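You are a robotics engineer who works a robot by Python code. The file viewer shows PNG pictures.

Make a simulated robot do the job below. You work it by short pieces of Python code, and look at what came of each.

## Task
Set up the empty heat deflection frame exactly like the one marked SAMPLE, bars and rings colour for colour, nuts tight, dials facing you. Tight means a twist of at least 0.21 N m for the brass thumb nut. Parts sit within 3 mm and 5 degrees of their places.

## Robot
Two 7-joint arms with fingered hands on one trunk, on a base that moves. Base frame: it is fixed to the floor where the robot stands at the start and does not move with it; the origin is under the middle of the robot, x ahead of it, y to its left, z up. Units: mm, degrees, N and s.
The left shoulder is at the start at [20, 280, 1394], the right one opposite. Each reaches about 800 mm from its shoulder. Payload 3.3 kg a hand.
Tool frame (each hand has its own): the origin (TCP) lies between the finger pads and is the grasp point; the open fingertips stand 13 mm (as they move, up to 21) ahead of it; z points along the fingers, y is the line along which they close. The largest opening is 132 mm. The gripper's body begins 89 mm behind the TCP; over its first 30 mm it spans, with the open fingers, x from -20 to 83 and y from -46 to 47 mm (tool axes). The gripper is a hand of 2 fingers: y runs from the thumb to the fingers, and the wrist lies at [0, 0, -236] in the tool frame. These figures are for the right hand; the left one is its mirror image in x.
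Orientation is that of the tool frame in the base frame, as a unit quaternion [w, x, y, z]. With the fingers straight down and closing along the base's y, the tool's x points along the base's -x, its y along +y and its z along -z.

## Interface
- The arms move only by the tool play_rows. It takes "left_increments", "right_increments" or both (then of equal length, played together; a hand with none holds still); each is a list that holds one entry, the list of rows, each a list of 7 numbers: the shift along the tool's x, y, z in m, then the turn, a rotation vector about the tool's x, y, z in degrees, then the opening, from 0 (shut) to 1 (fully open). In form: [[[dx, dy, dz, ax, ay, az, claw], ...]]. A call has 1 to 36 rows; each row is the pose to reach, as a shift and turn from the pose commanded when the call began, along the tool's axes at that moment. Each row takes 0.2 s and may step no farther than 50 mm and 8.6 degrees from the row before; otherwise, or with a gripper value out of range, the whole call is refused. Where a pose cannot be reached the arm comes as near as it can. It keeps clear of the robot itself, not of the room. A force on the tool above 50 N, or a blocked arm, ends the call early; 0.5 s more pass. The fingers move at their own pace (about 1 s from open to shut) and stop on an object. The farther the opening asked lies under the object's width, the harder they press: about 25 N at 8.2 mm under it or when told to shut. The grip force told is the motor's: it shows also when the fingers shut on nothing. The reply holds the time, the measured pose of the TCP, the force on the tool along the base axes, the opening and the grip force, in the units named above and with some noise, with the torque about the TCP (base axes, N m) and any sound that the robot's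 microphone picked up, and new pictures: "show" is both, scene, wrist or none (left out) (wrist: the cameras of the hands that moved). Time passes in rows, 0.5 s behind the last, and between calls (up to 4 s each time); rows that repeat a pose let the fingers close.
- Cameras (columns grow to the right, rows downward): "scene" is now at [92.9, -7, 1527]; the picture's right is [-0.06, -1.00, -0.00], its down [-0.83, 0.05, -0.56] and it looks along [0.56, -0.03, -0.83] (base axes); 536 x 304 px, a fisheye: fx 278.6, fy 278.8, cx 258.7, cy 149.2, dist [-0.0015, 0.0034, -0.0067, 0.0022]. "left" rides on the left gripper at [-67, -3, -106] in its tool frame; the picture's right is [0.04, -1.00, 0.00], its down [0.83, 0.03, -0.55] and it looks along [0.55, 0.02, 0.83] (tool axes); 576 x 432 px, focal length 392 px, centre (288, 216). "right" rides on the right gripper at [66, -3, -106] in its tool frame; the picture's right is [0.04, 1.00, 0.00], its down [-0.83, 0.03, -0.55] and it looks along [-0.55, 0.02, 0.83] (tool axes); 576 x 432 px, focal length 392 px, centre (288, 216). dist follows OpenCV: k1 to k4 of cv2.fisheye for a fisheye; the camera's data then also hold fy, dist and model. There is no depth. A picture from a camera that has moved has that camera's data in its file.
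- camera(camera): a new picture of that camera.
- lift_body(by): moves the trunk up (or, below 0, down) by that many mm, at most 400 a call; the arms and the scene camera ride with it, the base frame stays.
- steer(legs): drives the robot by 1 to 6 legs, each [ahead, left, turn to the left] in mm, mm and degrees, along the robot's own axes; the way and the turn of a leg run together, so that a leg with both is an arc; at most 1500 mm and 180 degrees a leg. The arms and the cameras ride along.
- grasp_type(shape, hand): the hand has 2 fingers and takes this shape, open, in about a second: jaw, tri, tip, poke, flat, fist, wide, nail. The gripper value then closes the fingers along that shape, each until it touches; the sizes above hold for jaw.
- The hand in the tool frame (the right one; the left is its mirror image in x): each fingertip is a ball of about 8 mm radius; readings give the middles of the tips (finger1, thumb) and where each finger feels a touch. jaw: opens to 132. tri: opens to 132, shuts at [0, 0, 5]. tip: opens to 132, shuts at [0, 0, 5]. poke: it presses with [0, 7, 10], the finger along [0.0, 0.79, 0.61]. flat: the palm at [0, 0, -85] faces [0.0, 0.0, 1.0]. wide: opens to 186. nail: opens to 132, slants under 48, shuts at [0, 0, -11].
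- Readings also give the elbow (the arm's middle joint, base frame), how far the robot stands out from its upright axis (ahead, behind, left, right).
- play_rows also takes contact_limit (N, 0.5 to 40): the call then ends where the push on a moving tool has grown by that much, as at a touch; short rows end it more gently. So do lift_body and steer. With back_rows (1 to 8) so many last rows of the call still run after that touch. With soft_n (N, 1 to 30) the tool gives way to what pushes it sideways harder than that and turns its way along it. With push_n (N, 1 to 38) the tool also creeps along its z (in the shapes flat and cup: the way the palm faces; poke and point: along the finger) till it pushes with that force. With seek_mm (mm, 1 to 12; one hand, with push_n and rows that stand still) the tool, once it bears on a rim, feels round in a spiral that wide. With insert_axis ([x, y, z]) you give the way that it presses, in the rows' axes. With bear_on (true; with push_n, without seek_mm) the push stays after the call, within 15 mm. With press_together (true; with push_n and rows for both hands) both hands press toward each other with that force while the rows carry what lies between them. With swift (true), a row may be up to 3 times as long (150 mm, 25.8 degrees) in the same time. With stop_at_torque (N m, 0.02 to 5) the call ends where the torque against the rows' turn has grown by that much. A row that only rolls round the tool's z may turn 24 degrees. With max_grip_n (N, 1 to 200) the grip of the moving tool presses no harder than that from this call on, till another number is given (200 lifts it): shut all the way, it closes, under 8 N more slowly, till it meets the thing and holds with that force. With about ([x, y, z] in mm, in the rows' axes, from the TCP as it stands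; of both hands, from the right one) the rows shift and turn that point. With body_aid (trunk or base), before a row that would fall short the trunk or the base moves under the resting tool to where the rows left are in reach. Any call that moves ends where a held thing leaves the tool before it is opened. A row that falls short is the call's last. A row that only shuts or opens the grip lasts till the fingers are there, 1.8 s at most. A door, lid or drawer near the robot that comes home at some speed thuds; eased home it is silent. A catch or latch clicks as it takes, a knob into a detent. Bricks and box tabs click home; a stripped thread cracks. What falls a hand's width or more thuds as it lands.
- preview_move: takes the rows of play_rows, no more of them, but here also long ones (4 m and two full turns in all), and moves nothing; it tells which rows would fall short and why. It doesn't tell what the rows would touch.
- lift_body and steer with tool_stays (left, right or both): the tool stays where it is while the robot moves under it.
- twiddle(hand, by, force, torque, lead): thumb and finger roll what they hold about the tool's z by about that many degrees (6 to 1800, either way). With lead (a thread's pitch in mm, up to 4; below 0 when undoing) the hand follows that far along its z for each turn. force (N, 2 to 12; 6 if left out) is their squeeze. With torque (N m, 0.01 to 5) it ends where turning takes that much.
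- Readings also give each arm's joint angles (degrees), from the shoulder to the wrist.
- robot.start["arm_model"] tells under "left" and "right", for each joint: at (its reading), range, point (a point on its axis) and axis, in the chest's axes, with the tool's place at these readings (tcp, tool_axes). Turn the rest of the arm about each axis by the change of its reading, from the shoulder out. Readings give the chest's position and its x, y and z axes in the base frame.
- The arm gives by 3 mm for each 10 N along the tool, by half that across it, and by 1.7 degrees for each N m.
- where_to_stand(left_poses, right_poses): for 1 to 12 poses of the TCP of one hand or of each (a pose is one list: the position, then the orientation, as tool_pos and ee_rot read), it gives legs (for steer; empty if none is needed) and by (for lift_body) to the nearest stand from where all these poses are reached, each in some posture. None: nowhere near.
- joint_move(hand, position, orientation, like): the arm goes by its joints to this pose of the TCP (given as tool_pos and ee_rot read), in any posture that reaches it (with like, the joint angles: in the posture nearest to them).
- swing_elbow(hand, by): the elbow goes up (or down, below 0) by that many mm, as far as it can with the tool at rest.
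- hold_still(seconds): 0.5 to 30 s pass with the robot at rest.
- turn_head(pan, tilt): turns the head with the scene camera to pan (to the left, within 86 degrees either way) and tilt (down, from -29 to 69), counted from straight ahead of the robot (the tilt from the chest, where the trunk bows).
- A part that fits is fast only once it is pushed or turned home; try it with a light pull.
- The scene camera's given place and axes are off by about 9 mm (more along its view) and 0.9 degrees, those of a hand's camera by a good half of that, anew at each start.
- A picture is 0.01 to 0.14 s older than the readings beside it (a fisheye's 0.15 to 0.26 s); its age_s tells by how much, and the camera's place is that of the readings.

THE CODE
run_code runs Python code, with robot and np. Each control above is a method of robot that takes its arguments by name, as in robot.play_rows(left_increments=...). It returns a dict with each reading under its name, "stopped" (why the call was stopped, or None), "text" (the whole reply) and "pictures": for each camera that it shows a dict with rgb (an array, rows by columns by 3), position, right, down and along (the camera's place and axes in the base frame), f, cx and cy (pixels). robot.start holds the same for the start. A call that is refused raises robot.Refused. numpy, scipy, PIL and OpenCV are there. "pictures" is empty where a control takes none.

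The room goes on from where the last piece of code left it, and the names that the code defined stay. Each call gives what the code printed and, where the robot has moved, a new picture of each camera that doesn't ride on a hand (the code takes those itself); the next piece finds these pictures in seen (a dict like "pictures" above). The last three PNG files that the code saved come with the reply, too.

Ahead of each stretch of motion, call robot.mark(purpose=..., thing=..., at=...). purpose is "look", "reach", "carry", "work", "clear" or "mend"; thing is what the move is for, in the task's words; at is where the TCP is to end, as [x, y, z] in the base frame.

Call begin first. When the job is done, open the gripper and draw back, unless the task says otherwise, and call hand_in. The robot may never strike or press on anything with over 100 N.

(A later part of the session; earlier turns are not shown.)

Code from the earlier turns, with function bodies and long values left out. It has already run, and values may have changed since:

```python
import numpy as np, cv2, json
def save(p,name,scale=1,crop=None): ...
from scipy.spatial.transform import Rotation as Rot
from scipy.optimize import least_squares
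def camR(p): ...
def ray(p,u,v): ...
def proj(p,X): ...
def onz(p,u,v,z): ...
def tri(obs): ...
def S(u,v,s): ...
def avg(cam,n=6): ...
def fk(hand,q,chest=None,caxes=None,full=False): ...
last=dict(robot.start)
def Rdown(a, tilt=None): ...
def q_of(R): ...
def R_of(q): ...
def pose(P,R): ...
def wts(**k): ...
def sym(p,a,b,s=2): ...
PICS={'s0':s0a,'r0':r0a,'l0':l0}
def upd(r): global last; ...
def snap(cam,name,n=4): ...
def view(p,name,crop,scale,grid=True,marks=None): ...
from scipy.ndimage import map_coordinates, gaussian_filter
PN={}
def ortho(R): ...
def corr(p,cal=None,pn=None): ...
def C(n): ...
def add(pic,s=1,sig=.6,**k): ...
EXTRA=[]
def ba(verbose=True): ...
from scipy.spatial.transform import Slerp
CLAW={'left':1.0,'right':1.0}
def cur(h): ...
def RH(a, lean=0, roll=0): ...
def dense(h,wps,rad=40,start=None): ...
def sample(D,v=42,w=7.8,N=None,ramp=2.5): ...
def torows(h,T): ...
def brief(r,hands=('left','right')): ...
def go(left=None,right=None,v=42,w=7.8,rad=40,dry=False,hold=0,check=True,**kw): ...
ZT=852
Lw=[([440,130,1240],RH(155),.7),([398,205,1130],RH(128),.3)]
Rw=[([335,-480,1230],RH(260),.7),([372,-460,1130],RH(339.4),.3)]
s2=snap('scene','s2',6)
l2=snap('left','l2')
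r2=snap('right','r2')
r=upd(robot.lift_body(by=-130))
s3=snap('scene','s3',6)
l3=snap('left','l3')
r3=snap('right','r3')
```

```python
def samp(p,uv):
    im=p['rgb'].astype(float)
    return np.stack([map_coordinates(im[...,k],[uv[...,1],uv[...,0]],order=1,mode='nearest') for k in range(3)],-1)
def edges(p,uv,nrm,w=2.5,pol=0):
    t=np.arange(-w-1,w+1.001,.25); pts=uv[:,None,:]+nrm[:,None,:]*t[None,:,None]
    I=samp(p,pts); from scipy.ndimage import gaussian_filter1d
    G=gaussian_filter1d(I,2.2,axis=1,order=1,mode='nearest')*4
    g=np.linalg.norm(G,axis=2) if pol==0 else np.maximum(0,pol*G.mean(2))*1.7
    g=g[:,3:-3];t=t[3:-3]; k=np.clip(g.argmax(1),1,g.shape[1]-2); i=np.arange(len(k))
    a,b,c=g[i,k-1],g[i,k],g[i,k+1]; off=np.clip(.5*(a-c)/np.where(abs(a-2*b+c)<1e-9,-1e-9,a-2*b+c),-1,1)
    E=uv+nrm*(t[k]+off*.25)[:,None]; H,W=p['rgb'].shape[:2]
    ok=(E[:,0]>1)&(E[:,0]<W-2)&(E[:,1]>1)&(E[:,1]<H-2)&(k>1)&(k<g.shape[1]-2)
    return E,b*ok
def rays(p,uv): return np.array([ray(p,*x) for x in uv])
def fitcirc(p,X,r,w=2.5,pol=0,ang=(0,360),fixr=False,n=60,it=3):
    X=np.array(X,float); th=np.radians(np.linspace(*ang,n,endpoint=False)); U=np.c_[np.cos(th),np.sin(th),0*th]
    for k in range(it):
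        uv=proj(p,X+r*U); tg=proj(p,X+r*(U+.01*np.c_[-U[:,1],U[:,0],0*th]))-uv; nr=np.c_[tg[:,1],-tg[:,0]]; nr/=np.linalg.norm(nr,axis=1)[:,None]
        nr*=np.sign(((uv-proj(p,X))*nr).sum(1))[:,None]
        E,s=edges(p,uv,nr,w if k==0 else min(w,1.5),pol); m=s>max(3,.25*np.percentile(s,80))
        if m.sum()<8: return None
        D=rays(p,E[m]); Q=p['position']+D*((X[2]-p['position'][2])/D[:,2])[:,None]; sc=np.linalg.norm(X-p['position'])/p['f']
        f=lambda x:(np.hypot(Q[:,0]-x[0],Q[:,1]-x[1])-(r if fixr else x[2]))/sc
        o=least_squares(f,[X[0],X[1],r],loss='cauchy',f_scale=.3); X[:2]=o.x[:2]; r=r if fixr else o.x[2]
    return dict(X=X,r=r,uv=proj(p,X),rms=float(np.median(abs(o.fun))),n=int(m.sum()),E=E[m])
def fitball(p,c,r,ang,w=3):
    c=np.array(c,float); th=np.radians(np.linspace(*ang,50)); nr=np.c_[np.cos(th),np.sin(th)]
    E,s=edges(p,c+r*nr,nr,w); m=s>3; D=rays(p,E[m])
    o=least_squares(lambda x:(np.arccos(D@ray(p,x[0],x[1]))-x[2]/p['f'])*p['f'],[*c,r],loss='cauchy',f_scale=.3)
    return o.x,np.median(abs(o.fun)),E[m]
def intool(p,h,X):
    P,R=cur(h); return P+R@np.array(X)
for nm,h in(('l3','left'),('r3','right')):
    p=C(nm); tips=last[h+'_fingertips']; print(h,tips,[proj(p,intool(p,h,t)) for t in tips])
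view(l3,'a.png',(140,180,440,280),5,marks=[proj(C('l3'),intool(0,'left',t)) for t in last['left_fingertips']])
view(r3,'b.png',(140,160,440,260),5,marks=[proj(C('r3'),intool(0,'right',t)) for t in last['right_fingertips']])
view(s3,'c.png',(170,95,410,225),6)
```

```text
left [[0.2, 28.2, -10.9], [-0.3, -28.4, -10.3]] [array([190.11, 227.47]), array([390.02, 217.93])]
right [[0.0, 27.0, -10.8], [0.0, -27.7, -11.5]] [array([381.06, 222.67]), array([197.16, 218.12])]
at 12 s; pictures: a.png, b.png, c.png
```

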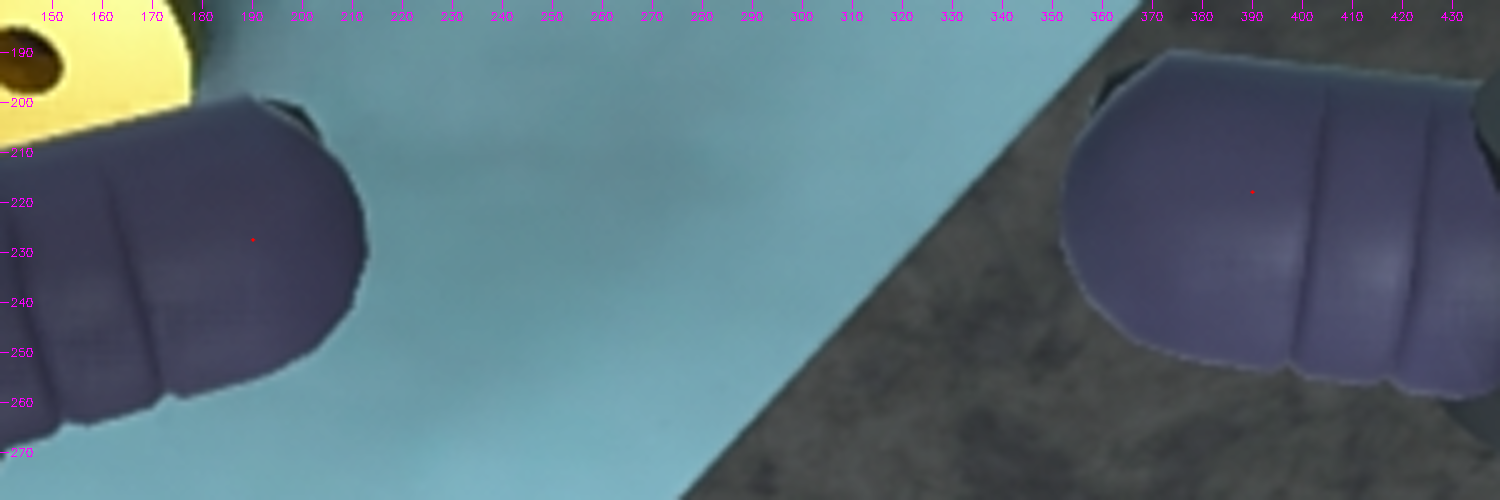

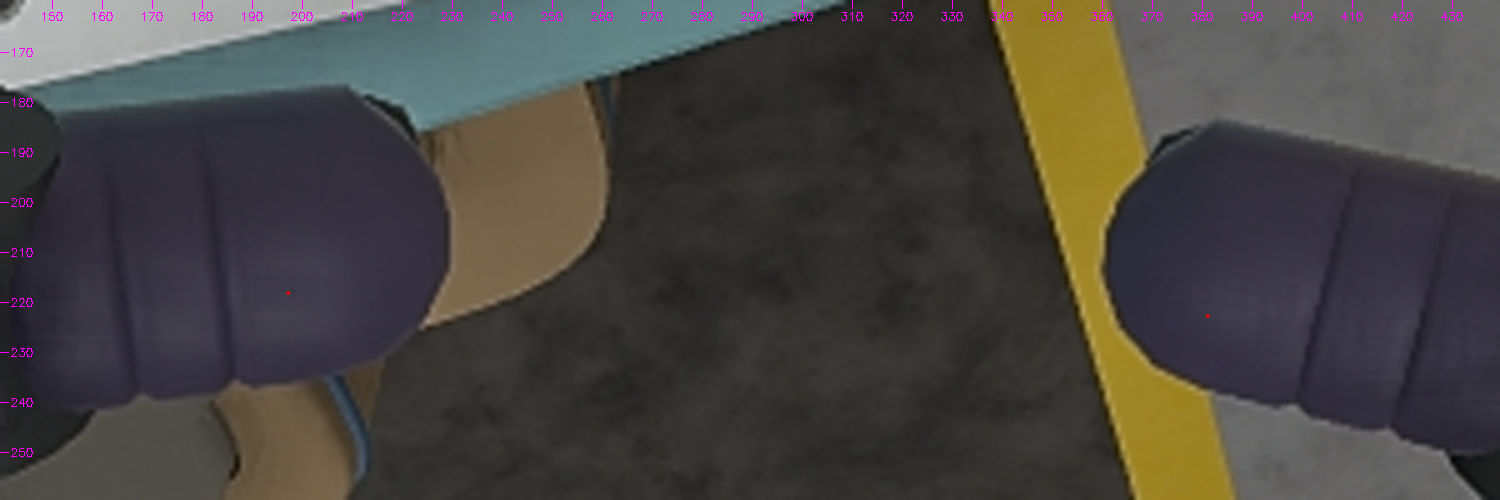

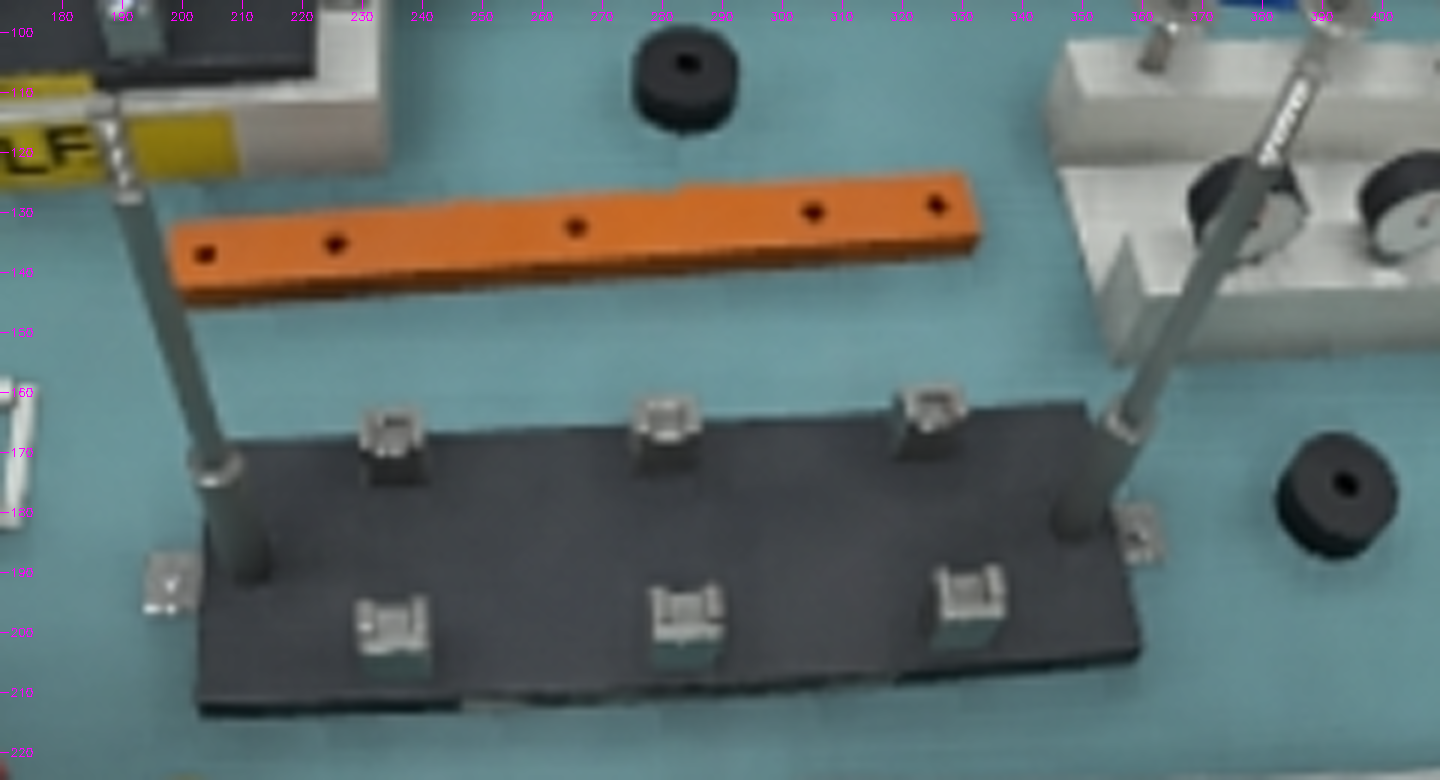

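```python
for n in('l2','l3','r2','r3'): pass
TIPOBS=[]
def tipobs(pic,h,tips,uvs,sig):
    P,R=cur(h)
    for t,uv in zip(tips,uvs): TIPOBS.append((pic,P+R@np.array(t),np.array(uv,float),sig))
tipobs('l3','left',[[0.2, 28.2, -10.9], [-0.3, -28.4, -10.3]],[(185.5,230),(379.5,223)],np.array([1.5,3]))
tipobs('r3','right',[[0.0, 27.0, -10.8], [0.0, -27.7, -11.5]],[(387.5,212),(202.5,208)],np.array([1.5,3]))
def ftips(d,cal): return np.concatenate([(proj(corr(PICS[p],cal[PICS[p]['cam']]),X)-uv)/s for p,X,uv,s in TIPOBS])
EXTRA[:]=[ftips]
add('s3',3,greenR=(1301,570),blackR=(1182,526),sv5=(1315,685),sv4=(1258,690),sv3=(1141,696),sv2=(1008,699),sv1=(929,700),or5=(978,387),or4=(917,391),or3=(798,398),or2=(678,407),or1=(612,412),rod3=(1280,231),rod2=(1206,225),rod1=(1122,221),slF=(1384,336),slB=(1344,268),tabR=(1079,552),yelM=(800,740),yelL=(322,637),nutF=(602,695),nutB=(450,421),blackB=(854,316),dial3=(1295,393),dial2=(1223,394),sdial1=(264,45),sdial2=(384,17),redA=(421,728),redB=(510,668),yelA=(1351,707),yelB=(1353,617))
add('s2',3,sdial1=(324,185),sdial2=(432,169),sv3=(1078,742),or3=(795,485),yelM=(796,778),nutF=(633,741),redA=(483,768),redB=(554,717),yelA=(1269,750),yelB=(1275,670),greenL=(386,530),nutB=(495,503),or1=(636,496),blackB=(843,409))
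add('l2',2,yelL=(370.5,246),redA=(581,171),cornL=(485,488))
add('l3',2,yelL=(289,383.5),redA=(582.5,284),redB=(576.5,12),cornL=(457,657))
add('l1',2,redA=(266,226),redB=(344,147),cornL=(30,320))
add('r2',2,sv5=(470,165.5),sv4=(362,191.5),sv3=(174,238),yelA=(574,167),cornR=(806,139))
add('r3',2,sv5=(423.5,275.5),sv4=(269.5,311.5),yelA=(573.5,271),cornR=(904,232))
add('r1',2,yelA=(656,114),yelB=(604,230),cornR=(484,68))
add('r0',2,yelA=(640,311),yelB=(595,399),cornR=(490,272))
ba()
```

```text
cost 81.6 dof 234
scene [ 3.03 -3.65  1.7   0.02 -0.82 -0.62] +- [1.92 2.45 1.25 0.22 0.16 0.11]
left [ 1.93 -1.74  1.88 -0.66  0.03 -0.08] +- [0.4  0.7  0.94 0.12 0.11 0.13]
right [-3.    4.71 -1.71 -0.03  0.29  0.17] +- [0.42 0.7  0.97 0.12 0.08 0.13]
blackB [713.82 -89.18 877.53] +- [2.25 1.08 2.56]
blackR [ 497.47 -324.45  876.65] +- [1.1  0.73 1.95]
cornL [307.15 424.97 858.73] +- [1.63 2.99 3.4 ]
cornR [ 315.46 -552.2   860.17] +- [0.6  0.52 1.6 ]
dial1 [ 571.91 -283.06  940.9 ] +- [1.92 1.12 2.42]
dial2 [ 572.54 -358.01  941.76] +- [1.46 0.83 2.03]
dial3 [ 575.27 -432.57  940.11] +- [1.57 0.83 2.2 ]
greenL [595.2  356.21 872.99] +- [ 8.73  7.92 14.04]
greenR [ 453.51 -428.54  870.79] +- [1.04 0.69 2.09]
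nutB [617.54 242.9  881.53] +- [ 7.63  4.76 11.11]
nutF [395.41 102.98 874.02] +- [0.79 0.83 2.33]
or1 [623.13 108.74 877.24] +- [10.27  3.26 15.44]
or2 [627.19  57.16 874.65] +- [10.2   1.96 14.13]
or3 [627.17 -37.49 880.11] +- [ 8.22  1.16 11.72]
or4 [ 634.97 -132.92  873.33] +- [1.65 0.96 2.15]
or5 [ 638.1  -184.46  873.01] +- [1.63 0.93 2.17]
postL [ 489.66   83.18 1113.94] +- [0.64 0.62 1.79]
redA [371.38 235.22 864.24] +- [0.83 1.03 2.68]
redB [419.07 172.42 861.75] +- [0.61 0.68 2.56]
rod1 [ 681.47 -281.07 1016.  ] +- [1.65 0.94 1.85]
rod2 [ 682.51 -356.1  1015.28] +- [1.72 0.95 1.93]
rod3 [ 683.38 -431.32 1015.61] +- [1.82 0.99 2.03]
sdial1 [ 724.08  322.69 1181.85] +- [7.36 4.72 4.65]
sdial2 [ 723.28  227.58 1182.6 ] +- [7.19 3.41 4.5 ]
slB [ 684.8  -526.76  977.22] +- [2.08 1.17 2.36]
slF [ 603.88 -527.04  977.74] +- [1.7  1.   2.19]
sv1 [ 382.58 -109.33  877.87] +- [0.79 0.86 2.18]
sv2 [ 378.21 -161.39  878.17] +- [0.75 0.68 1.44]
sv3 [ 369.88 -255.92  877.75] +- [0.61 0.57 1.28]
sv4 [ 361.48 -350.61  878.59] +- [0.47 0.51 1.35]
sv5 [ 356.9  -402.32  878.17] +- [0.43 0.42 1.41]
tabR [ 490.16 -240.46  863.76] +- [1.09 0.78 1.91]
yelA [ 337.62 -445.44  862.61] +- [0.45 0.38 1.51]
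yelB [ 411.55 -473.33  863.63] +- [1.05 0.68 2.31]
yelL [434.3  321.52 872.16] +- [0.65 1.52 2.49]
yelM [363.02 -24.79 869.77] +- [0.73 0.73 2.2 ]
at 12 s; pictures: none, as the robot has not moved
```

```python
def colmask(p,col):
    hsv=cv2.cvtColor(p['rgb'],cv2.COLOR_RGB2HSV).astype(int);H,Sa,V=hsv[...,0],hsv[...,1],hsv[...,2]
    return {'red':((H<8)|(H>168))&(Sa>70)&(V>70),'yellow':(H>15)&(H<36)&(Sa>80)&(V>90),'blue':(H>104)&(H<122)&(Sa>140)&(V>70)}[col]
def fitrect(p,c,a,L,W,z=None,w=2.5,sides='LRFB',rng=(-.45,.45),fix=False,Rb=None):
    # horizontal rectangle: centre c, heading a (long axis); returns x,y,a,L,W
    x=np.array([c[0],c[1],a,L,W],float); z=c[2]
    for it in range(3):
        e=np.array([np.cos(np.radians(x[2])),np.sin(np.radians(x[2])),0]);n=np.array([-e[1],e[0],0]);cc=np.array([x[0],x[1],z]);Q=[];K=[]
        for s in sides:
            if s in'LR': sg=1 if s=='L' else -1; X=cc+sg*n*x[4]/2+np.linspace(*rng,40)[:,None]*e*x[3]; tg=e;out=sg*n
            else: sg=1 if s=='F' else -1; X=cc+sg*e*x[3]/2+np.linspace(-.33,.33,10)[:,None]*n*x[4]; tg=n;out=sg*e
            uv=proj(p,X);t=proj(p,X+tg)-uv;nr=np.c_[t[:,1],-t[:,0]];nr/=np.linalg.norm(nr,axis=1)[:,None]
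            E,g=edges(p,uv,nr,w if it==0 else min(w,2));m=g>max(3,.3*np.percentile(g,80))
            if m.sum()<3: continue
            D=rays(p,E[m]);Q+=list(p['position']+D*((z-p['position'][2])/D[:,2])[:,None]);K+=[s]*m.sum()
        Q=np.array(Q);K=np.array(K);x00=np.array([c[0],c[1],a,L,W],float)
        def f(x):
            e=np.array([np.cos(np.radians(x[2])),np.sin(np.radians(x[2]))]);n=np.array([-e[1],e[0]]);d=Q[:,:2]-x[:2]
            return np.r_[np.where(K=='L',d@n-x[4]/2,np.where(K=='R',-d@n-x[4]/2,np.where(K=='F',d@e-x[3]/2,-d@e-x[3]/2))),(x-x00)*np.array([1e-3,1e-3,1e-3,*([10,10] if fix else [.02,.02])])]
        o=least_squares(f,x,loss='cauchy',f_scale=.25);x=o.x
    return x,round(float(np.median(abs(o.fun[:-5]))),2),{s:int((K==s).sum()) for s in sides}
for z in(860,862,864):
    print(z,fitrect(C('l3'),[395.2,203.8,z],127.2,80,10,w=4),fitrect(C('l1'),[395.2,203.8,z],127.2,80,10))
    print(z,fitrect(C('r3'),[374.6,-459.4,z],-20.7,80,10,w=4),fitrect(C('r1'),[374.6,-459.4,z],-20.7,80,10))
```

```text
860 (array([394.59, 204.97, 127.15,  81.09,   9.56]), 0.1, {'L': 40, 'R': 40, 'F': 10, 'B': 10}) (array([394.55, 205.56, 126.9 ,  79.71,   9.95]), 0.1, {'L': 40, 'R': 40, 'F': 10, 'B': 10})
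860 (array([ 373.73, -459.32,  -20.97,   80.  ,    9.91]), 0.07, {'L': 40, 'R': 40, 'F': 0, 'B': 10}) (array([ 376.26, -459.63,  -21.06,   79.9 ,    9.73]), 0.12, {'L': 40, 'R': 40, 'F': 10, 'B': 10})
862 (array([394.91, 204.53, 127.15,  80.43,   9.49]), 0.1, {'L': 40, 'R': 40, 'F': 10, 'B': 10}) (array([395.14, 204.83, 126.9 ,  79.4 ,   9.91]), 0.1, {'L': 40, 'R': 40, 'F': 10, 'B': 10})
862 (array([ 374.51, -459.58,  -20.99,   80.  ,    9.83]), 0.07, {'L': 40, 'R': 40, 'F': 0, 'B': 10}) (array([ 375.73, -459.8 ,  -21.06,   79.59,    9.69]), 0.12, {'L': 40, 'R': 40, 'F': 10, 'B': 10})
864 (array([395.23, 204.1 , 127.15,  79.77,   9.41]), 0.1, {'L': 40, 'R': 40, 'F': 10, 'B': 10}) (array([395.73, 204.11, 126.9 ,  79.09,   9.87]), 0.1, {'L': 40, 'R': 40, 'F': 10, 'B': 10})
864 (array([ 375.29, -459.82,  -20.98,   80.  ,    9.74]), 0.07, {'L': 40, 'R': 40, 'F': 0, 'B': 10}) (array([ 375.19, -459.97,  -21.06,   79.28,    9.65]), 0.12, {'L': 40, 'R': 40, 'F': 10, 'B': 10})
at 12 s; pictures: none, as the robot has not moved
```

```python
def still(h,n=2,claw=None,**kw):
    if claw is not None: CLAW[h]=claw
    r=upd(robot.play_rows(**{h+'_increments':[[[0,0,0,0,0,0,CLAW[h]]]*n]},**kw)); brief(r,(h,)); return r
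robot.mark(purpose='reach',thing='red bar',at=[395,204.3,858])
r=go(left=[([395.1,204.3,869],RH(127.1),21/132)],v=35)
l4=snap('left','l4');print(r['left_fingertips'])
print(fitrect(C('l4'),[395.1,204.3,863],127.1,80,10,w=6))
save(l4,'a.png',2)
```

```text
t 13.5 stopped: None
  left [395.4, 205.1, 868.1] head 127.02 z [-0.002, 0.005, -1.0] F [0.2, 0.5, -0.8] T [0.03, -0.03, 0.02] open 20.1 grip 0.0 q [92.3, 25.1, -118.6, 126.5, -66.4, -15.1, -135.0]
  | left joints allow a turn about the tool's z of: [40.0, -310.0]
[[1.0, 18.0, -11.3], [-0.8, -19.5, -11.7]]
(array([394.62, 203.62, 126.84,  80.05,   9.98]), 0.03, {'L': 40, 'R': 40, 'F': 10, 'B': 10})
at 14 s; pictures: scene, a.png
```

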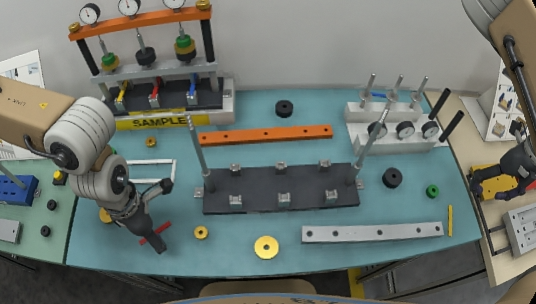

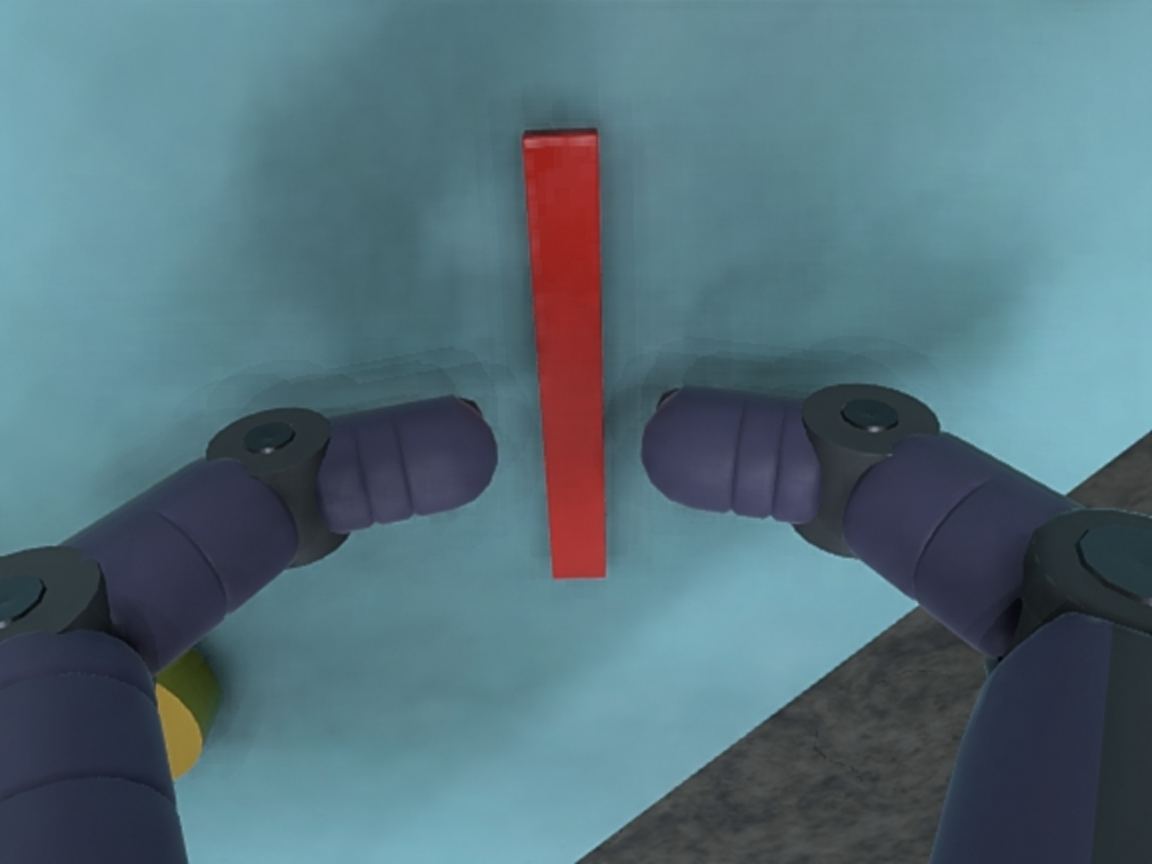

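```python
r=still('left',3,push_n=3)
print(r['left_fingertips'])
```

```text
t 14.4 stopped: None
  left [394.5, 205.3, 864.6] head 126.92 z [-0.001, 0.003, -1.0] F [0.5, -0.1, 0.0] T [0.0, -0.04, -0.01] open 20.0 grip 0.1 q [91.8, 25.1, -118.8, 126.1, -66.2, -15.4, -135.7]
  | left_mean force: [0.05, -0.24, -0.22]
  | right_mean force: [0.09, 0.09, 0.09]
  | left joints allow a turn about the tool's z of: [40.0, -310.0]
[[1.0, 18.0, -11.3], [-0.2, -18.7, -11.4]]
at 14 s; pictures: scene
```

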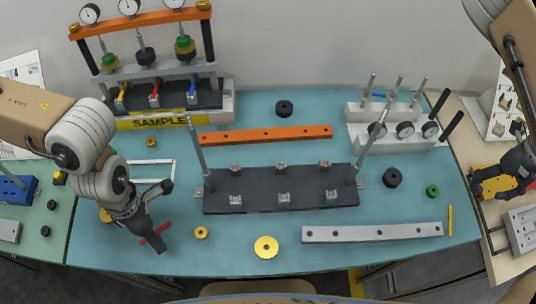

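```python
r=still('left',6,push_n=3)
print(r['left_fingertips'])
```

```text
t 15.8 stopped: None
  left [396.5, 204.6, 860.3] head 126.92 z [-0.0, 0.004, -1.0] F [0.2, -0.4, 2.0] T [-0.01, -0.01, 0.01] open 20.0 grip 0.1 q [91.1, 24.9, -119.0, 125.3, -65.8, -16.0, -136.3]
  | left_mean force: [0.11, -0.12, -0.02]
  | right_mean force: [0.01, 0.06, -0.07]
  | left joints allow a turn about the tool's z of: [30.0, -310.0]
[[1.0, 18.0, -11.3], [-0.2, -18.7, -11.4]]
at 16 s; pictures: scene
```

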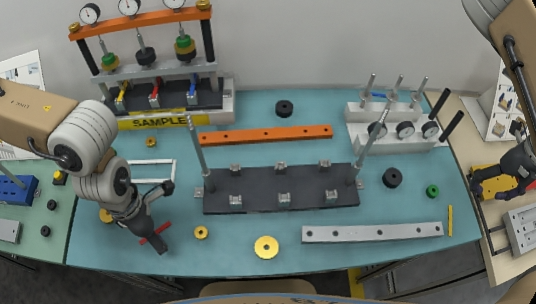

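```python
c=CLAW['left']
r=upd(robot.play_rows(left_increments=[[[0,0,0,0,0,0,c]]*2+[[0,0,0,0,0,0,0]]*2],push_n=3,max_grip_n=5));CLAW['left']=0;brief(r,('left',))
print(r['left_fingertips'])
l5=snap('left','l5');s5=snap('scene','s5')
P,R=cur('left');print(R.T@(l5['position']-P),R.T@camR(l5))
print(fitrect(C('l5'),[395.1,204.3,863],127.1,80,10,w=8))
save(l5,'a.png',2);view(s5,'b.png',(60,130,220,270),6)
```

```text
t 17.7 stopped: None
  left [395.8, 204.5, 858.3] head 126.92 z [-0.001, 0.003, -1.0] F [-0.2, 0.5, 3.2] T [-0.02, 0.01, 0.0] open 5.0 grip 4.9 q [90.7, 24.9, -119.2, 125.0, -65.7, -16.3, -136.5]
  | left_mean force: [0.01, -0.1, 0.89]
  | left_touch: [[0.1, 4.4, -3.8], [-0.2, -6.1, -4.4]]
  | right_mean force: [-0.02, 0.0, 0.07]
  | left joints allow a turn about the tool's z of: [30.0, -310.0]
[[0.9, 10.1, -11.7], [-0.5, -10.7, -12.2]]
[ -65.82   -3.17 -104.48] [[ 0.04  0.83  0.55]
 [-1.    0.03  0.02]
 [ 0.   -0.55  0.83]]
(array([394.7 , 203.36, 126.97,  80.05,   9.96]), 0.03, {'L': 31, 'R': 34, 'F': 10, 'B': 10})
at 18 s; pictures: scene, a.png, b.png
```

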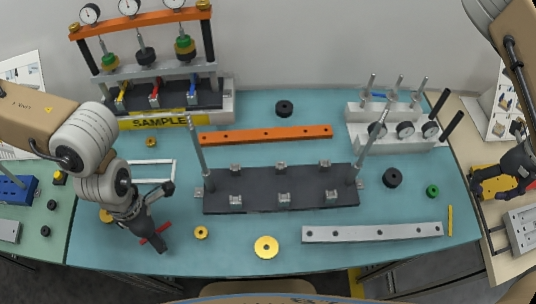

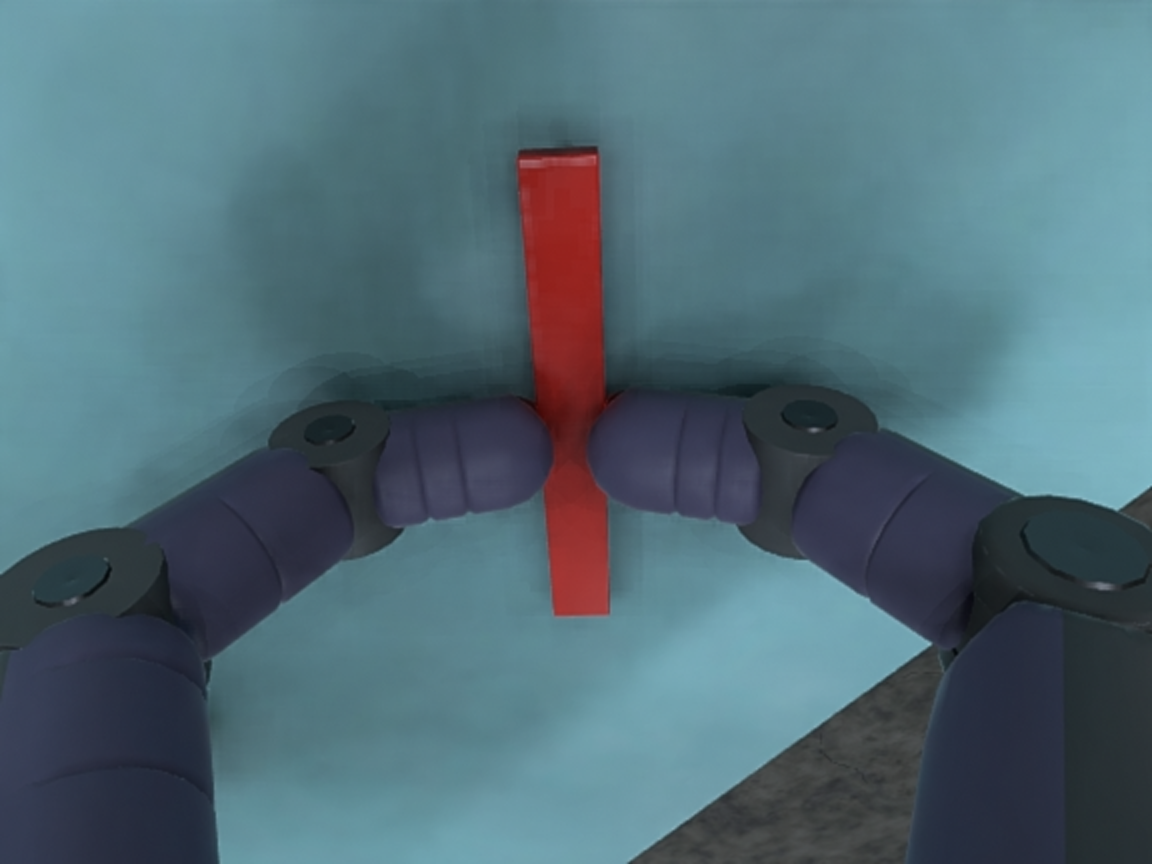

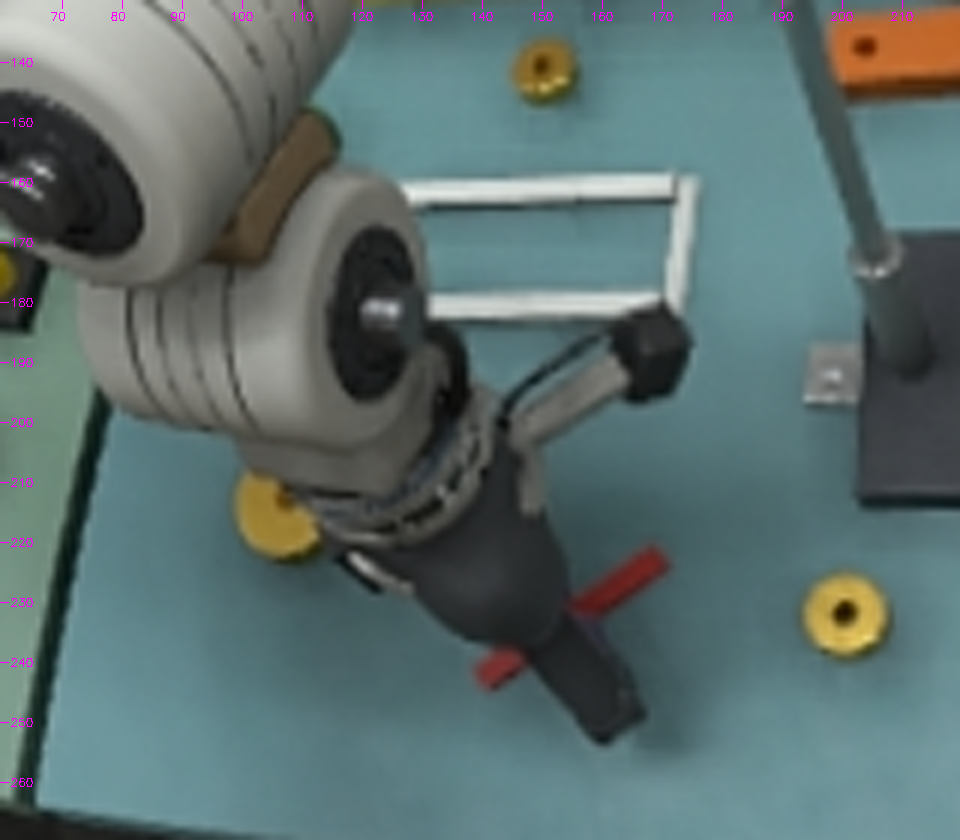

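```python
LOG={'left':[],'right':[]}
def logpair(h,p,pos,q):
    R=R_of(q); LOG[h].append((R.T@(p['position']-np.array(pos)),R.T@ortho(camR(p))))
for n,pos,q in[('l0',(344.7,24.7,1269.4),[-0.001,0,1,-0.001]),('l1',(477.5,26.0,1269.0),[-0.002,-0.001,1,0])]: logpair('left',PICS[n],pos,q)
for n,pos,q in[('r0',(165.0,-497.5,1268.9),[0,-0.001,1,0]),('r1',(298.9,-497.0,1268.9),[-0.002,-0.002,1,0.001])]: logpair('right',PICS[n],pos,q)
def Rfrom(head,z):
    z=np.array(z,float);z/=np.linalg.norm(z);x=np.array([np.cos(np.radians(head)),np.sin(np.radians(head)),0]);x[2]=-(x[:2]@z[:2])/z[2];x/=np.linalg.norm(x);return np.c_[x,np.cross(z,x),z]
for n,pos,hd,z in[('l2',(396.3,207.5,1132.7),127.95,(-.001,-.002,-1)),('l3',(396.9,206.6,1002.9),127.95,(-.001,-.002,-1)),('l4',(395.4,205.1,868.1),127.02,(-.002,.005,-1)),('l5',(395.8,204.5,858.3),126.92,(-.001,.003,-1))]: logpair('left',PICS[n],pos,q_of(Rfrom(hd,z)))
for n,pos,hd,z in[('r2',(371.5,-459.9,1132.3),-20.51,(-.002,0,-1)),('r3',(371.7,-459.8,1001.4),-20.51,(-.002,0,-1))]: logpair('right',PICS[n],pos,q_of(Rfrom(hd,z)))
rr=snap('right','tmp',1);logpair('right',rr,last['right_tool_pos'],last['right_ee_rot'])
for h in LOG:
    Rm=Rot.from_matrix([x[1] for x in LOG[h]]).mean()
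    for t,R in LOG[h]: print(h,t,np.degrees((Rm.inv()*Rot.from_matrix(R)).as_rotvec()))
for n in('r2','r3','tmp','l2','l3','l4','l5'): print(n,PICS[n]['position'],PICS[n]['along'].tolist())
print(robot.camera(camera='left')['text'])
```

```text
left [ -67.19   -2.61 -106.43] [ 0.07 -0.01 -0.06]
left [ -67.07   -3.73 -105.37] [ 0.02 -0.03 -0.04]
left [ -67.11   -2.25 -103.53] [-0.08  0.    0.13]
left [ -66.09   -2.6  -105.43] [-0.06  0.01  0.13]
left [ -65.67   -3.07 -104.35] [ 0.15  0.06 -0.12]
left [ -65.78   -3.15 -104.5 ] [-0.11 -0.03 -0.04]
right [  65.4    -2.37 -104.8 ] [ 0.1  -0.06  0.04]
right [  64.73   -2.83 -104.45] [ 0.01 -0.05  0.05]
right [  67.56   -4.03 -104.03] [ 0.01 -0.03 -0.05]
right [  66.55   -3.01 -105.13] [-0.08  0.04 -0.05]
right [  66.87   -4.56 -104.75] [-0.04  0.1   0.01]
r2 [ 436.4 -479.8 1236.2] [-0.5266, 0.1735, -0.8322]
r3 [ 435.3 -480.3 1106.4] [-0.5282, 0.1728, -0.8314]
tmp [ 436.2 -479.7 1105.6] [-0.5277, 0.1735, -0.8315]
l2 [ 435.9  153.4 1236.3] [-0.3225, 0.449, -0.8333]
l3 [ 435.6  153.1 1108.4] [-0.3224, 0.4488, -0.8335]
l4 [432.7 150.3 972.1] [-0.3149, 0.4569, -0.832]
l5 [432.9 149.7 962.6] [-0.3142, 0.4596, -0.8307]
taken
at 18 s; pictures: none, as the robot has not moved
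```

```python
MT={h:np.mean([x[0] for x in LOG[h]],0) for h in LOG}; MR={h:Rot.from_matrix([x[1] for x in LOG[h]]).mean().as_matrix() for h in LOG}
MT['left']=np.array([-66.4,-3.1,-104.9]);MT['right']=np.array([66.3,-3.1,-104.9])
def toolcam(p):
    q=dict(p);h=p['cam'];q['position']=MT[h].copy();q['right'],q['down'],q['along']=MR[h].T;q.pop('R0',None);return corr(q)
def toolof(name):
    p=corr(PICS[name],np.zeros(6),PN.get(name));h=p['cam'];R=camR(p)@MR[h].T;return p['position']-R@MT[h],R
TIPOBS=[('l3',[0.2,28.2,-10.9],(185.5,230)),('l3',[-0.3,-28.4,-10.3],(379.5,223)),('r3',[0,27,-10.8],(387.5,212)),('r3',[0,-27.7,-11.5],(202.5,208)),
 ('l4',[0.7,18,-11.3],(222,227)),('l4',[-0.4,-18.9,-11.5],(347,225))]
def ftips(d,cal):
    o=[]
    for n,X,uv in TIPOBS:
        h=PICS[n]['cam'];q=dict(PICS[n]);q['position']=MT[h];q['right'],q['down'],q['along']=MR[h].T;q['R0']=MR[h]
        o.append((proj(corr(q,cal[h]),X)-uv)/np.array([1.8,3.5]))
    return np.concatenate(o)
EXTRA[:]=[ftips]
def lift(h,rest,slow=24,v=42,**kw):
    # straight slow lift (8 mm a row) flowing into the given path
    P,R=cur(h); n=int(np.ceil(slow/8)); up=np.array([0,0,1.])
    D=dense(h,rest,kw.pop('rad',40),start=(P+up*slow,R)); N=sample(D,v); T=sample(D,v,N=N)
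    T=(np.vstack([[P+up*slow*(i+1)/n for i in range(n)],T[0]]),np.concatenate([[R]*n,T[1]]),np.r_[[CLAW[h]]*n,T[2]])
    return play(h,T,**kw)
def play(h,T,check=True,**kw):
    N=len(T[0])
    if check:
        k=np.unique(np.linspace(0,N-1,min(N,36)).round().astype(int))
        pr=robot.preview_move(**{h+'_increments':[torows(h,tuple(a[k] for a in T))]})
        if not pr['text'].startswith('every row is in reach'): print(pr['text']); raise RuntimeError('not in reach; nothing moved')
    for ix in np.array_split(np.arange(N),int(np.ceil(N/36))):
        r=upd(robot.play_rows(**{h+'_increments':[torows(h,tuple(a[ix] for a in T))]},**kw)); CLAW[h]=float(T[2][ix[-1]])
        if r['stopped']: break
    brief(r,(h,)); return r
robot.mark(purpose='carry',thing='red bar',at=[490,-42,990])
r=lift('left',[([395,204,935],RH(127)),([400,10,985],RH(135)),([490,-42,990],RH(180))],rad=60)
l6=snap('left','l6');s6=snap('scene','s6');logpair('left',l6,last['left_tool_pos'],last['left_ee_rot']);print(LOG['left'][-1][0])
save(l6,'a.png',2);save(s6,'b.png',3)
```

```text
left hand would fall short: row 15, 16, 17 (row 15: the arm would meet the robot's body; short by 17.0 mm and 8.0 degrees; no clear posture reaches the last pose from here; it does with the base -71.0 mm ahead and -71.0 to the left; it does with the tool turned by [-15.0, 0.0, 0.0] degrees about the base axes; with body_aid the robot looks for a place from which the rows are in reach)
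left fingertips at the last pose, as now bent (base frame): [[491.0, -31.0, 999.0], [491.0, -52.0, 1000.0]]
Traceback (most recent call last):
  File "code20", line 34, in <module>
    r=lift('left',[([395,204,935],RH(127)),([400,10,985],RH(135)),([490,-42,990],RH(180))],rad=60)
  File "code20", line 22, in lift
    return play(h,T,**kw)
  File "code20", line 28, in play
    if not pr['text'].startswith('every row is in reach'): print(pr['text']); raise RuntimeError('not in reach; nothing moved')
                                                                              ^^^^^^^^^^^^^^^^^^^^^^^^^^^^^^^^^^^^^^^^^^^^^^^^^
RuntimeError: not in reach; nothing moved
at 18 s; pictures: scene
```

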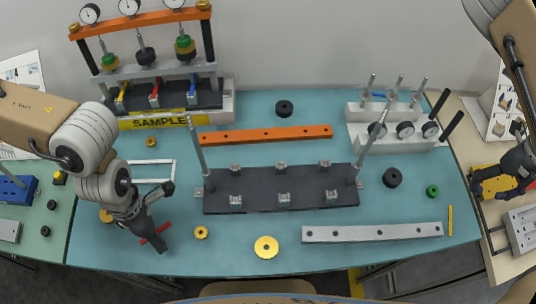

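```python
def probe(h,*wps,full=False):
    T=(np.array([w[0] for w in wps],float),np.array([w[1] for w in wps]),np.array([CLAW[h]]*len(wps)))
    try: t=robot.preview_move(**{h+'_increments':[torows(h,T)]})['text']
    except robot.Refused as e: t='REFUSED '+str(e)
    t=t.split('\n')[0]
    return t if full else ('ok' if t.startswith('every') else t[t.find(':')+2:][:150])
for z in(895,940,990,1100):
    for y in(31,-10,-42,-65):
        print('L',y,z,probe('left',([395,204,935],RH(127)),([400,30,z],RH(135)),([490,y,z],RH(180))))
for z in(895,990,1100):
    for y in(-160,-100,-65,31):
        print('R',y,z,probe('right',([400,-300,z],RH(0)),([490,y,z],RH(0))))
for y in(-65,31):
    for lean in (10,20,30):
        print('R lean',y,lean,probe('right',([400,-300,950],RH(0)),([490,y,895],RH(0,lean))),'| L',probe('left',([395,204,935],RH(127)),([400,30,935],RH(135)),([490,y,895],RH(180,-lean))))
```

```text
L 31 895 ok
L -10 895 ok
L -42 895 row 3 (row 3: the arm would meet the robot's body; short by 34.0 mm and 14.0 degrees; the last pose is in reach with the trunk moved by -400.0 mm; wit
L -65 895 row 3 (row 3: the arm would meet the robot's body; short by 59.0 mm and 20.0 degrees; no clear posture reaches the last pose from here; it does with t
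L 31 940 ok
L -10 940 ok
L -42 940 row 3 (row 3: the arm would meet the robot's body; short by 29.0 mm and 12.0 degrees; the last pose is in reach with the trunk moved by -400.0 mm; wit
L -65 940 row 3 (row 3: the arm would meet the robot's body; short by 55.0 mm and 19.0 degrees; no clear posture reaches the last pose from here; it does with t
L 31 990 ok
L -10 990 ok
L -42 990 row 3 (row 3: the arm would meet the robot's body; short by 29.0 mm and 12.0 degrees; no clear posture reaches the last pose from here; it does with t
L -65 990 row 3 (row 3: the arm would meet the robot's body; short by 55.0 mm and 19.0 degrees; no clear posture reaches the last pose from here; it does with t
L 31 1100 ok
L -10 1100 row 3 (row 3: the arm would meet the robot's body; short by 8.0 mm and 4.0 degrees; the last pose is in reach with the trunk moved by 50.0 mm; with bo
L -42 1100 row 3 (row 3: the arm would meet the robot's body; short by 47.0 mm and 18.0 degrees; no clear posture reaches the last pose from here; it does with t
L -65 1100 row 3 (row 3: the arm would meet the robot's body; short by 66.0 mm and 23.0 degrees; no clear posture reaches the last pose from here; it does with t
R -160 895 row 1, 2 (row 1: the arm would meet the robot's body; short by 34.0 mm and 4.0 degrees; another posture of the arm reaches the last pose; with body_ai
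R -100 895 row 1, 2 (row 1: the arm would meet the robot's body; short by 34.0 mm and 4.0 degrees; another posture of the arm reaches the last pose; with body_ai
R -65 895 row 1, 2 (row 1: the arm would meet the robot's body; short by 34.0 mm and 4.0 degrees; another posture of the arm reaches the last pose; with body_ai
R 31 895 row 1, 2 (row 1: the arm would meet the robot's body; short by 34.0 mm and 4.0 degrees; the last pose is in reach with the trunk moved by -400.0 mm; w
R -160 990 row 1, 2 (row 1: the arm would meet the robot's body; short by 30.0 mm and 4.0 degrees; another posture of the arm reaches the last pose; with body_ai
R -100 990 row 1, 2 (row 1: the arm would meet the robot's body; short by 30.0 mm and 4.0 degrees; another posture of the arm reaches the last pose; with body_ai
R -65 990 row 1, 2 (row 1: the arm would meet the robot's body; short by 30.0 mm and 4.0 degrees; another posture of the arm reaches the last pose; with body_ai
R 31 990 row 1, 2 (row 1: the arm would meet the robot's body; short by 30.0 mm and 4.0 degrees; the last pose is in reach with the trunk moved by -300.0 mm; w
R -160 1100 row 1, 2 (row 1: the arm would meet the robot's body; short by 34.0 mm and 4.0 degrees; another posture of the arm reaches the last pose; with body_ai
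R -100 1100 row 1, 2 (row 1: the arm would meet the robot's body; short by 34.0 mm and 4.0 degrees; another posture of the arm reaches the last pose; with body_ai
R -65 1100 row 1, 2 (row 1: the arm would meet the robot's body; short by 34.0 mm and 4.0 degrees; another posture of the arm reaches the last pose; with body_ai
R 31 1100 row 1, 2 (row 1: the arm would meet the robot's body; short by 34.0 mm and 4.0 degrees; no clear posture reaches the last pose from here; it does with
R lean -65 10 row 1, 2 (row 1: the arm would meet the robot's body; short by 41.0 mm and 5.0 degrees; another posture of the arm reaches the last pose; with body_ai | L row 3 (row 3: the arm would meet the robot's body; short by 57.0 mm and 19.0 degrees; no clear posture reaches the last pose from here; it does with t
R lean -65 20 row 1, 2 (row 1: the arm would meet the robot's body; short by 41.0 mm and 5.0 degrees; another posture of the arm reaches the last pose; with body_ai | L row 3 (row 3: the arm would meet the robot's body; short by 59.0 mm and 21.0 degrees; no clear posture reaches the last pose from here; it does with t
R lean -65 30 row 1, 2 (row 1: the arm would meet the robot's body; short by 41.0 mm and 5.0 degrees; another posture of the arm reaches the last pose; with body_ai | L row 3 (row 3: the arm would meet the robot's body; short by 67.0 mm and 26.0 degrees; no clear posture reaches the last pose from here; it does with t
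R lean 31 10 row 1, 2 (row 1: the arm would meet the robot's body; short by 41.0 mm and 5.0 degrees; the last pose is in reach with the trunk moved by -250.0 mm; w | L ok
R lean 31 20 row 1, 2 (row 1: the arm would meet the robot's body; short by 41.0 mm and 5.0 degrees; the last pose is in reach with the trunk moved by -250.0 mm; w | L ok
R lean 31 30 row 1, 2 (row 1: the arm would meet the robot's body; short by 41.0 mm and 5.0 degrees; another posture of the arm reaches the last pose; with body_ai | L ok
at 18 s; pictures: scene
```

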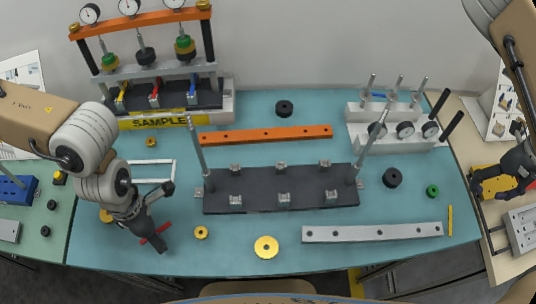

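```python
tc=toolcam(l5)
def onplane(p,u,v,n,d):
    r_=ray(p,u,v);n=np.array(n,float);return p['position']+r_*(d-n@p['position'])/(n@r_)
for nm,uv,x in[('f distal',(329,430),-10),('f mid',(71,580),-12),('t distal',(810,414),-10),('t mid',(1100,548),-12),('f distal outer',(270,442),-9),('t distal outer',(877,425),-9)]:
    print(nm,onplane(tc,*S(*uv,2),[1,0,0],x))
robot.mark(purpose='carry',thing='red bar',at=[490,-42,990])
r=lift('left',[([395,204,935],RH(127)),([402,25,990],RH(140))],rad=60)
l6=snap('left','l6');logpair('left',l6,last['left_tool_pos'],last['left_ee_rot']);print(LOG['left'][-1][0],last['left_elbow'])
save(l6,'a.png',2)
```

```text
f distal [-10.    30.08 -16.41]
f mid [-12.    48.2  -45.38]
t distal [-10.   -33.17 -16.25]
t mid [-12.   -54.3  -44.87]
f distal outer [ -9.    37.92 -17.33]
t distal outer [ -9.   -41.53 -17.82]
t 20.3 stopped: None
  left [402.5, 25.3, 988.2] head 140.38 z [-0.002, 0.005, -1.0] F [0.6, -0.2, 0.0] T [0.0, 0.0, 0.0] open 3.7 grip 5.6 q [110.5, -6.7, -102.4, 109.0, -69.9, 13.8, -103.7]
  | left_touch: [[0.0, 4.3, -4.2], [0.2, -6.6, -4.7]]
  | left joints allow a turn about the tool's z of: [70.0, -280.0]
[ -66.48   -3.71 -106.65] [424.2, 220.3, 1356.8]
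at 20 s; pictures: scene, a.png
```

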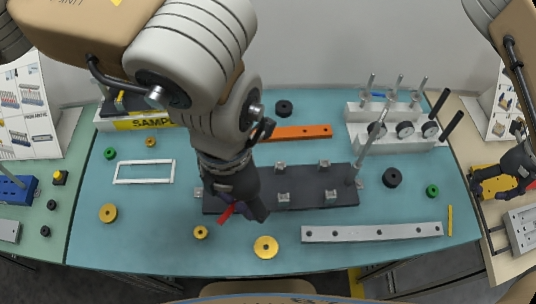

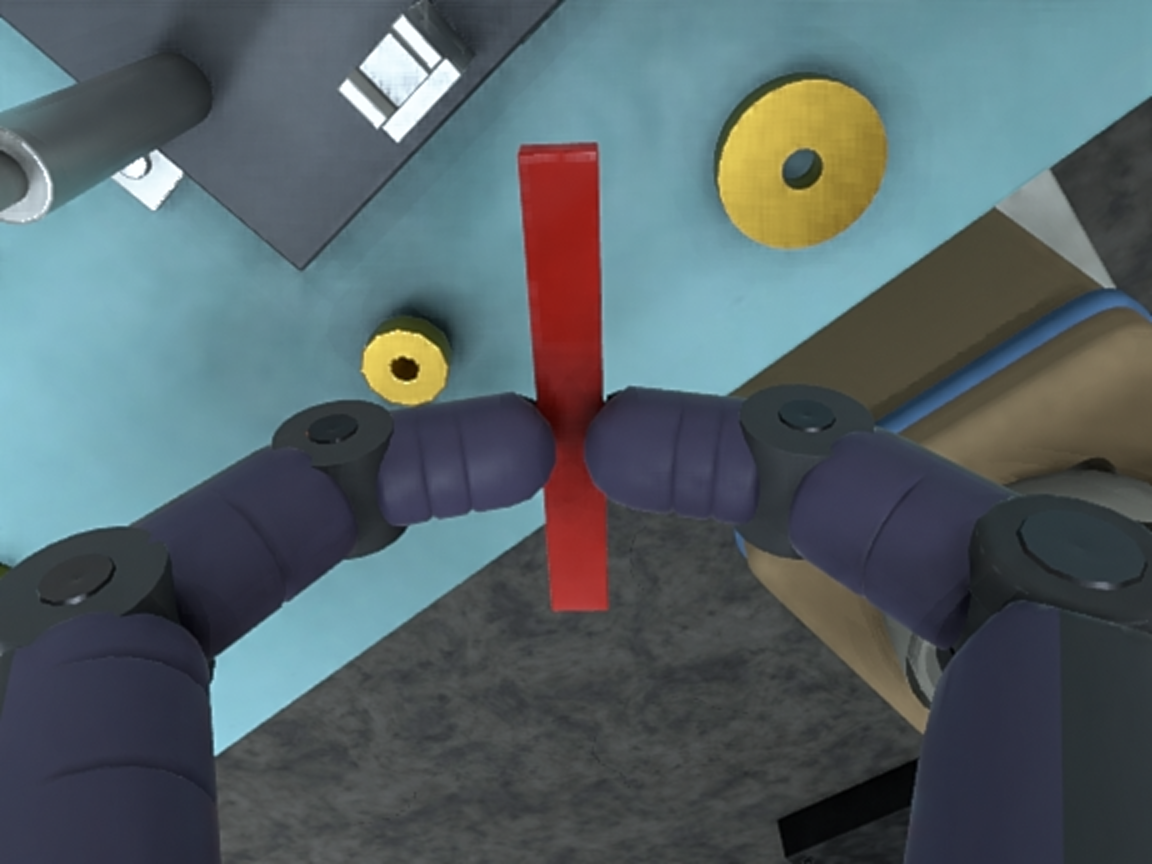

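```python
r=upd(robot.steer(legs=[[0,0,-12]]));brief(r);print(r['robot x, y, heading'])
l7=snap('left','l7');r7=snap('right','r7')
r=go(left=[([491,-42,985],RH(180))],v=30)
l8=snap('left','l8');logpair('left',l8,last['left_tool_pos'],last['left_ee_rot']);print(LOG['left'][-1][0],last['left_elbow'])
save(l7,'a.png',2);save(l8,'b.png',2);save(r7,'c.png',2)
```

```text
t 21.5 stopped: None
  left [402.5, -31.2, 988.3] head 128.30 z [0.001, 0.002, -1.0] F [1.0, 0.4, 0.9] T [-0.02, 0.0, -0.04] open 3.7 grip 5.2 q [110.4, -6.6, -102.5, 109.0, -69.8, 13.7, -103.9]
  right [270.0, -499.3, 1000.0] head -32.41 z [-0.001, 0.002, -1.0] F [0.5, -0.3, 0.2] T [0.0, 0.01, -0.02] open 39.5 grip 0.0 q [107.2, -7.3, 94.1, 130.9, 77.7, 11.1, -103.6]
  | left_touch: [[0.2, 4.2, -2.8], [-0.2, -6.6, -4.2]]
[131.9, 0.6, -12.1]
t 23.8 stopped: None
  left [489.6, -42.7, 985.5] head -179.89 z [0.002, 0.002, -1.0] F [0.6, -0.2, -0.6] T [0.02, 0.0, -0.01] open 3.4 grip 4.9 q [108.1, -5.8, -107.5, 87.5, -71.6, 17.9, -74.4]
  | left_touch: [[0.3, 4.5, -4.0], [-0.6, -5.9, -4.3]]
  | left joints allow a turn about the tool's z of: [110.0, -250.0]
[ -66.     -4.42 -104.08] [470.5, 159.4, 1341.4]
at 24 s; pictures: scene, a.png, b.png, c.png
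```

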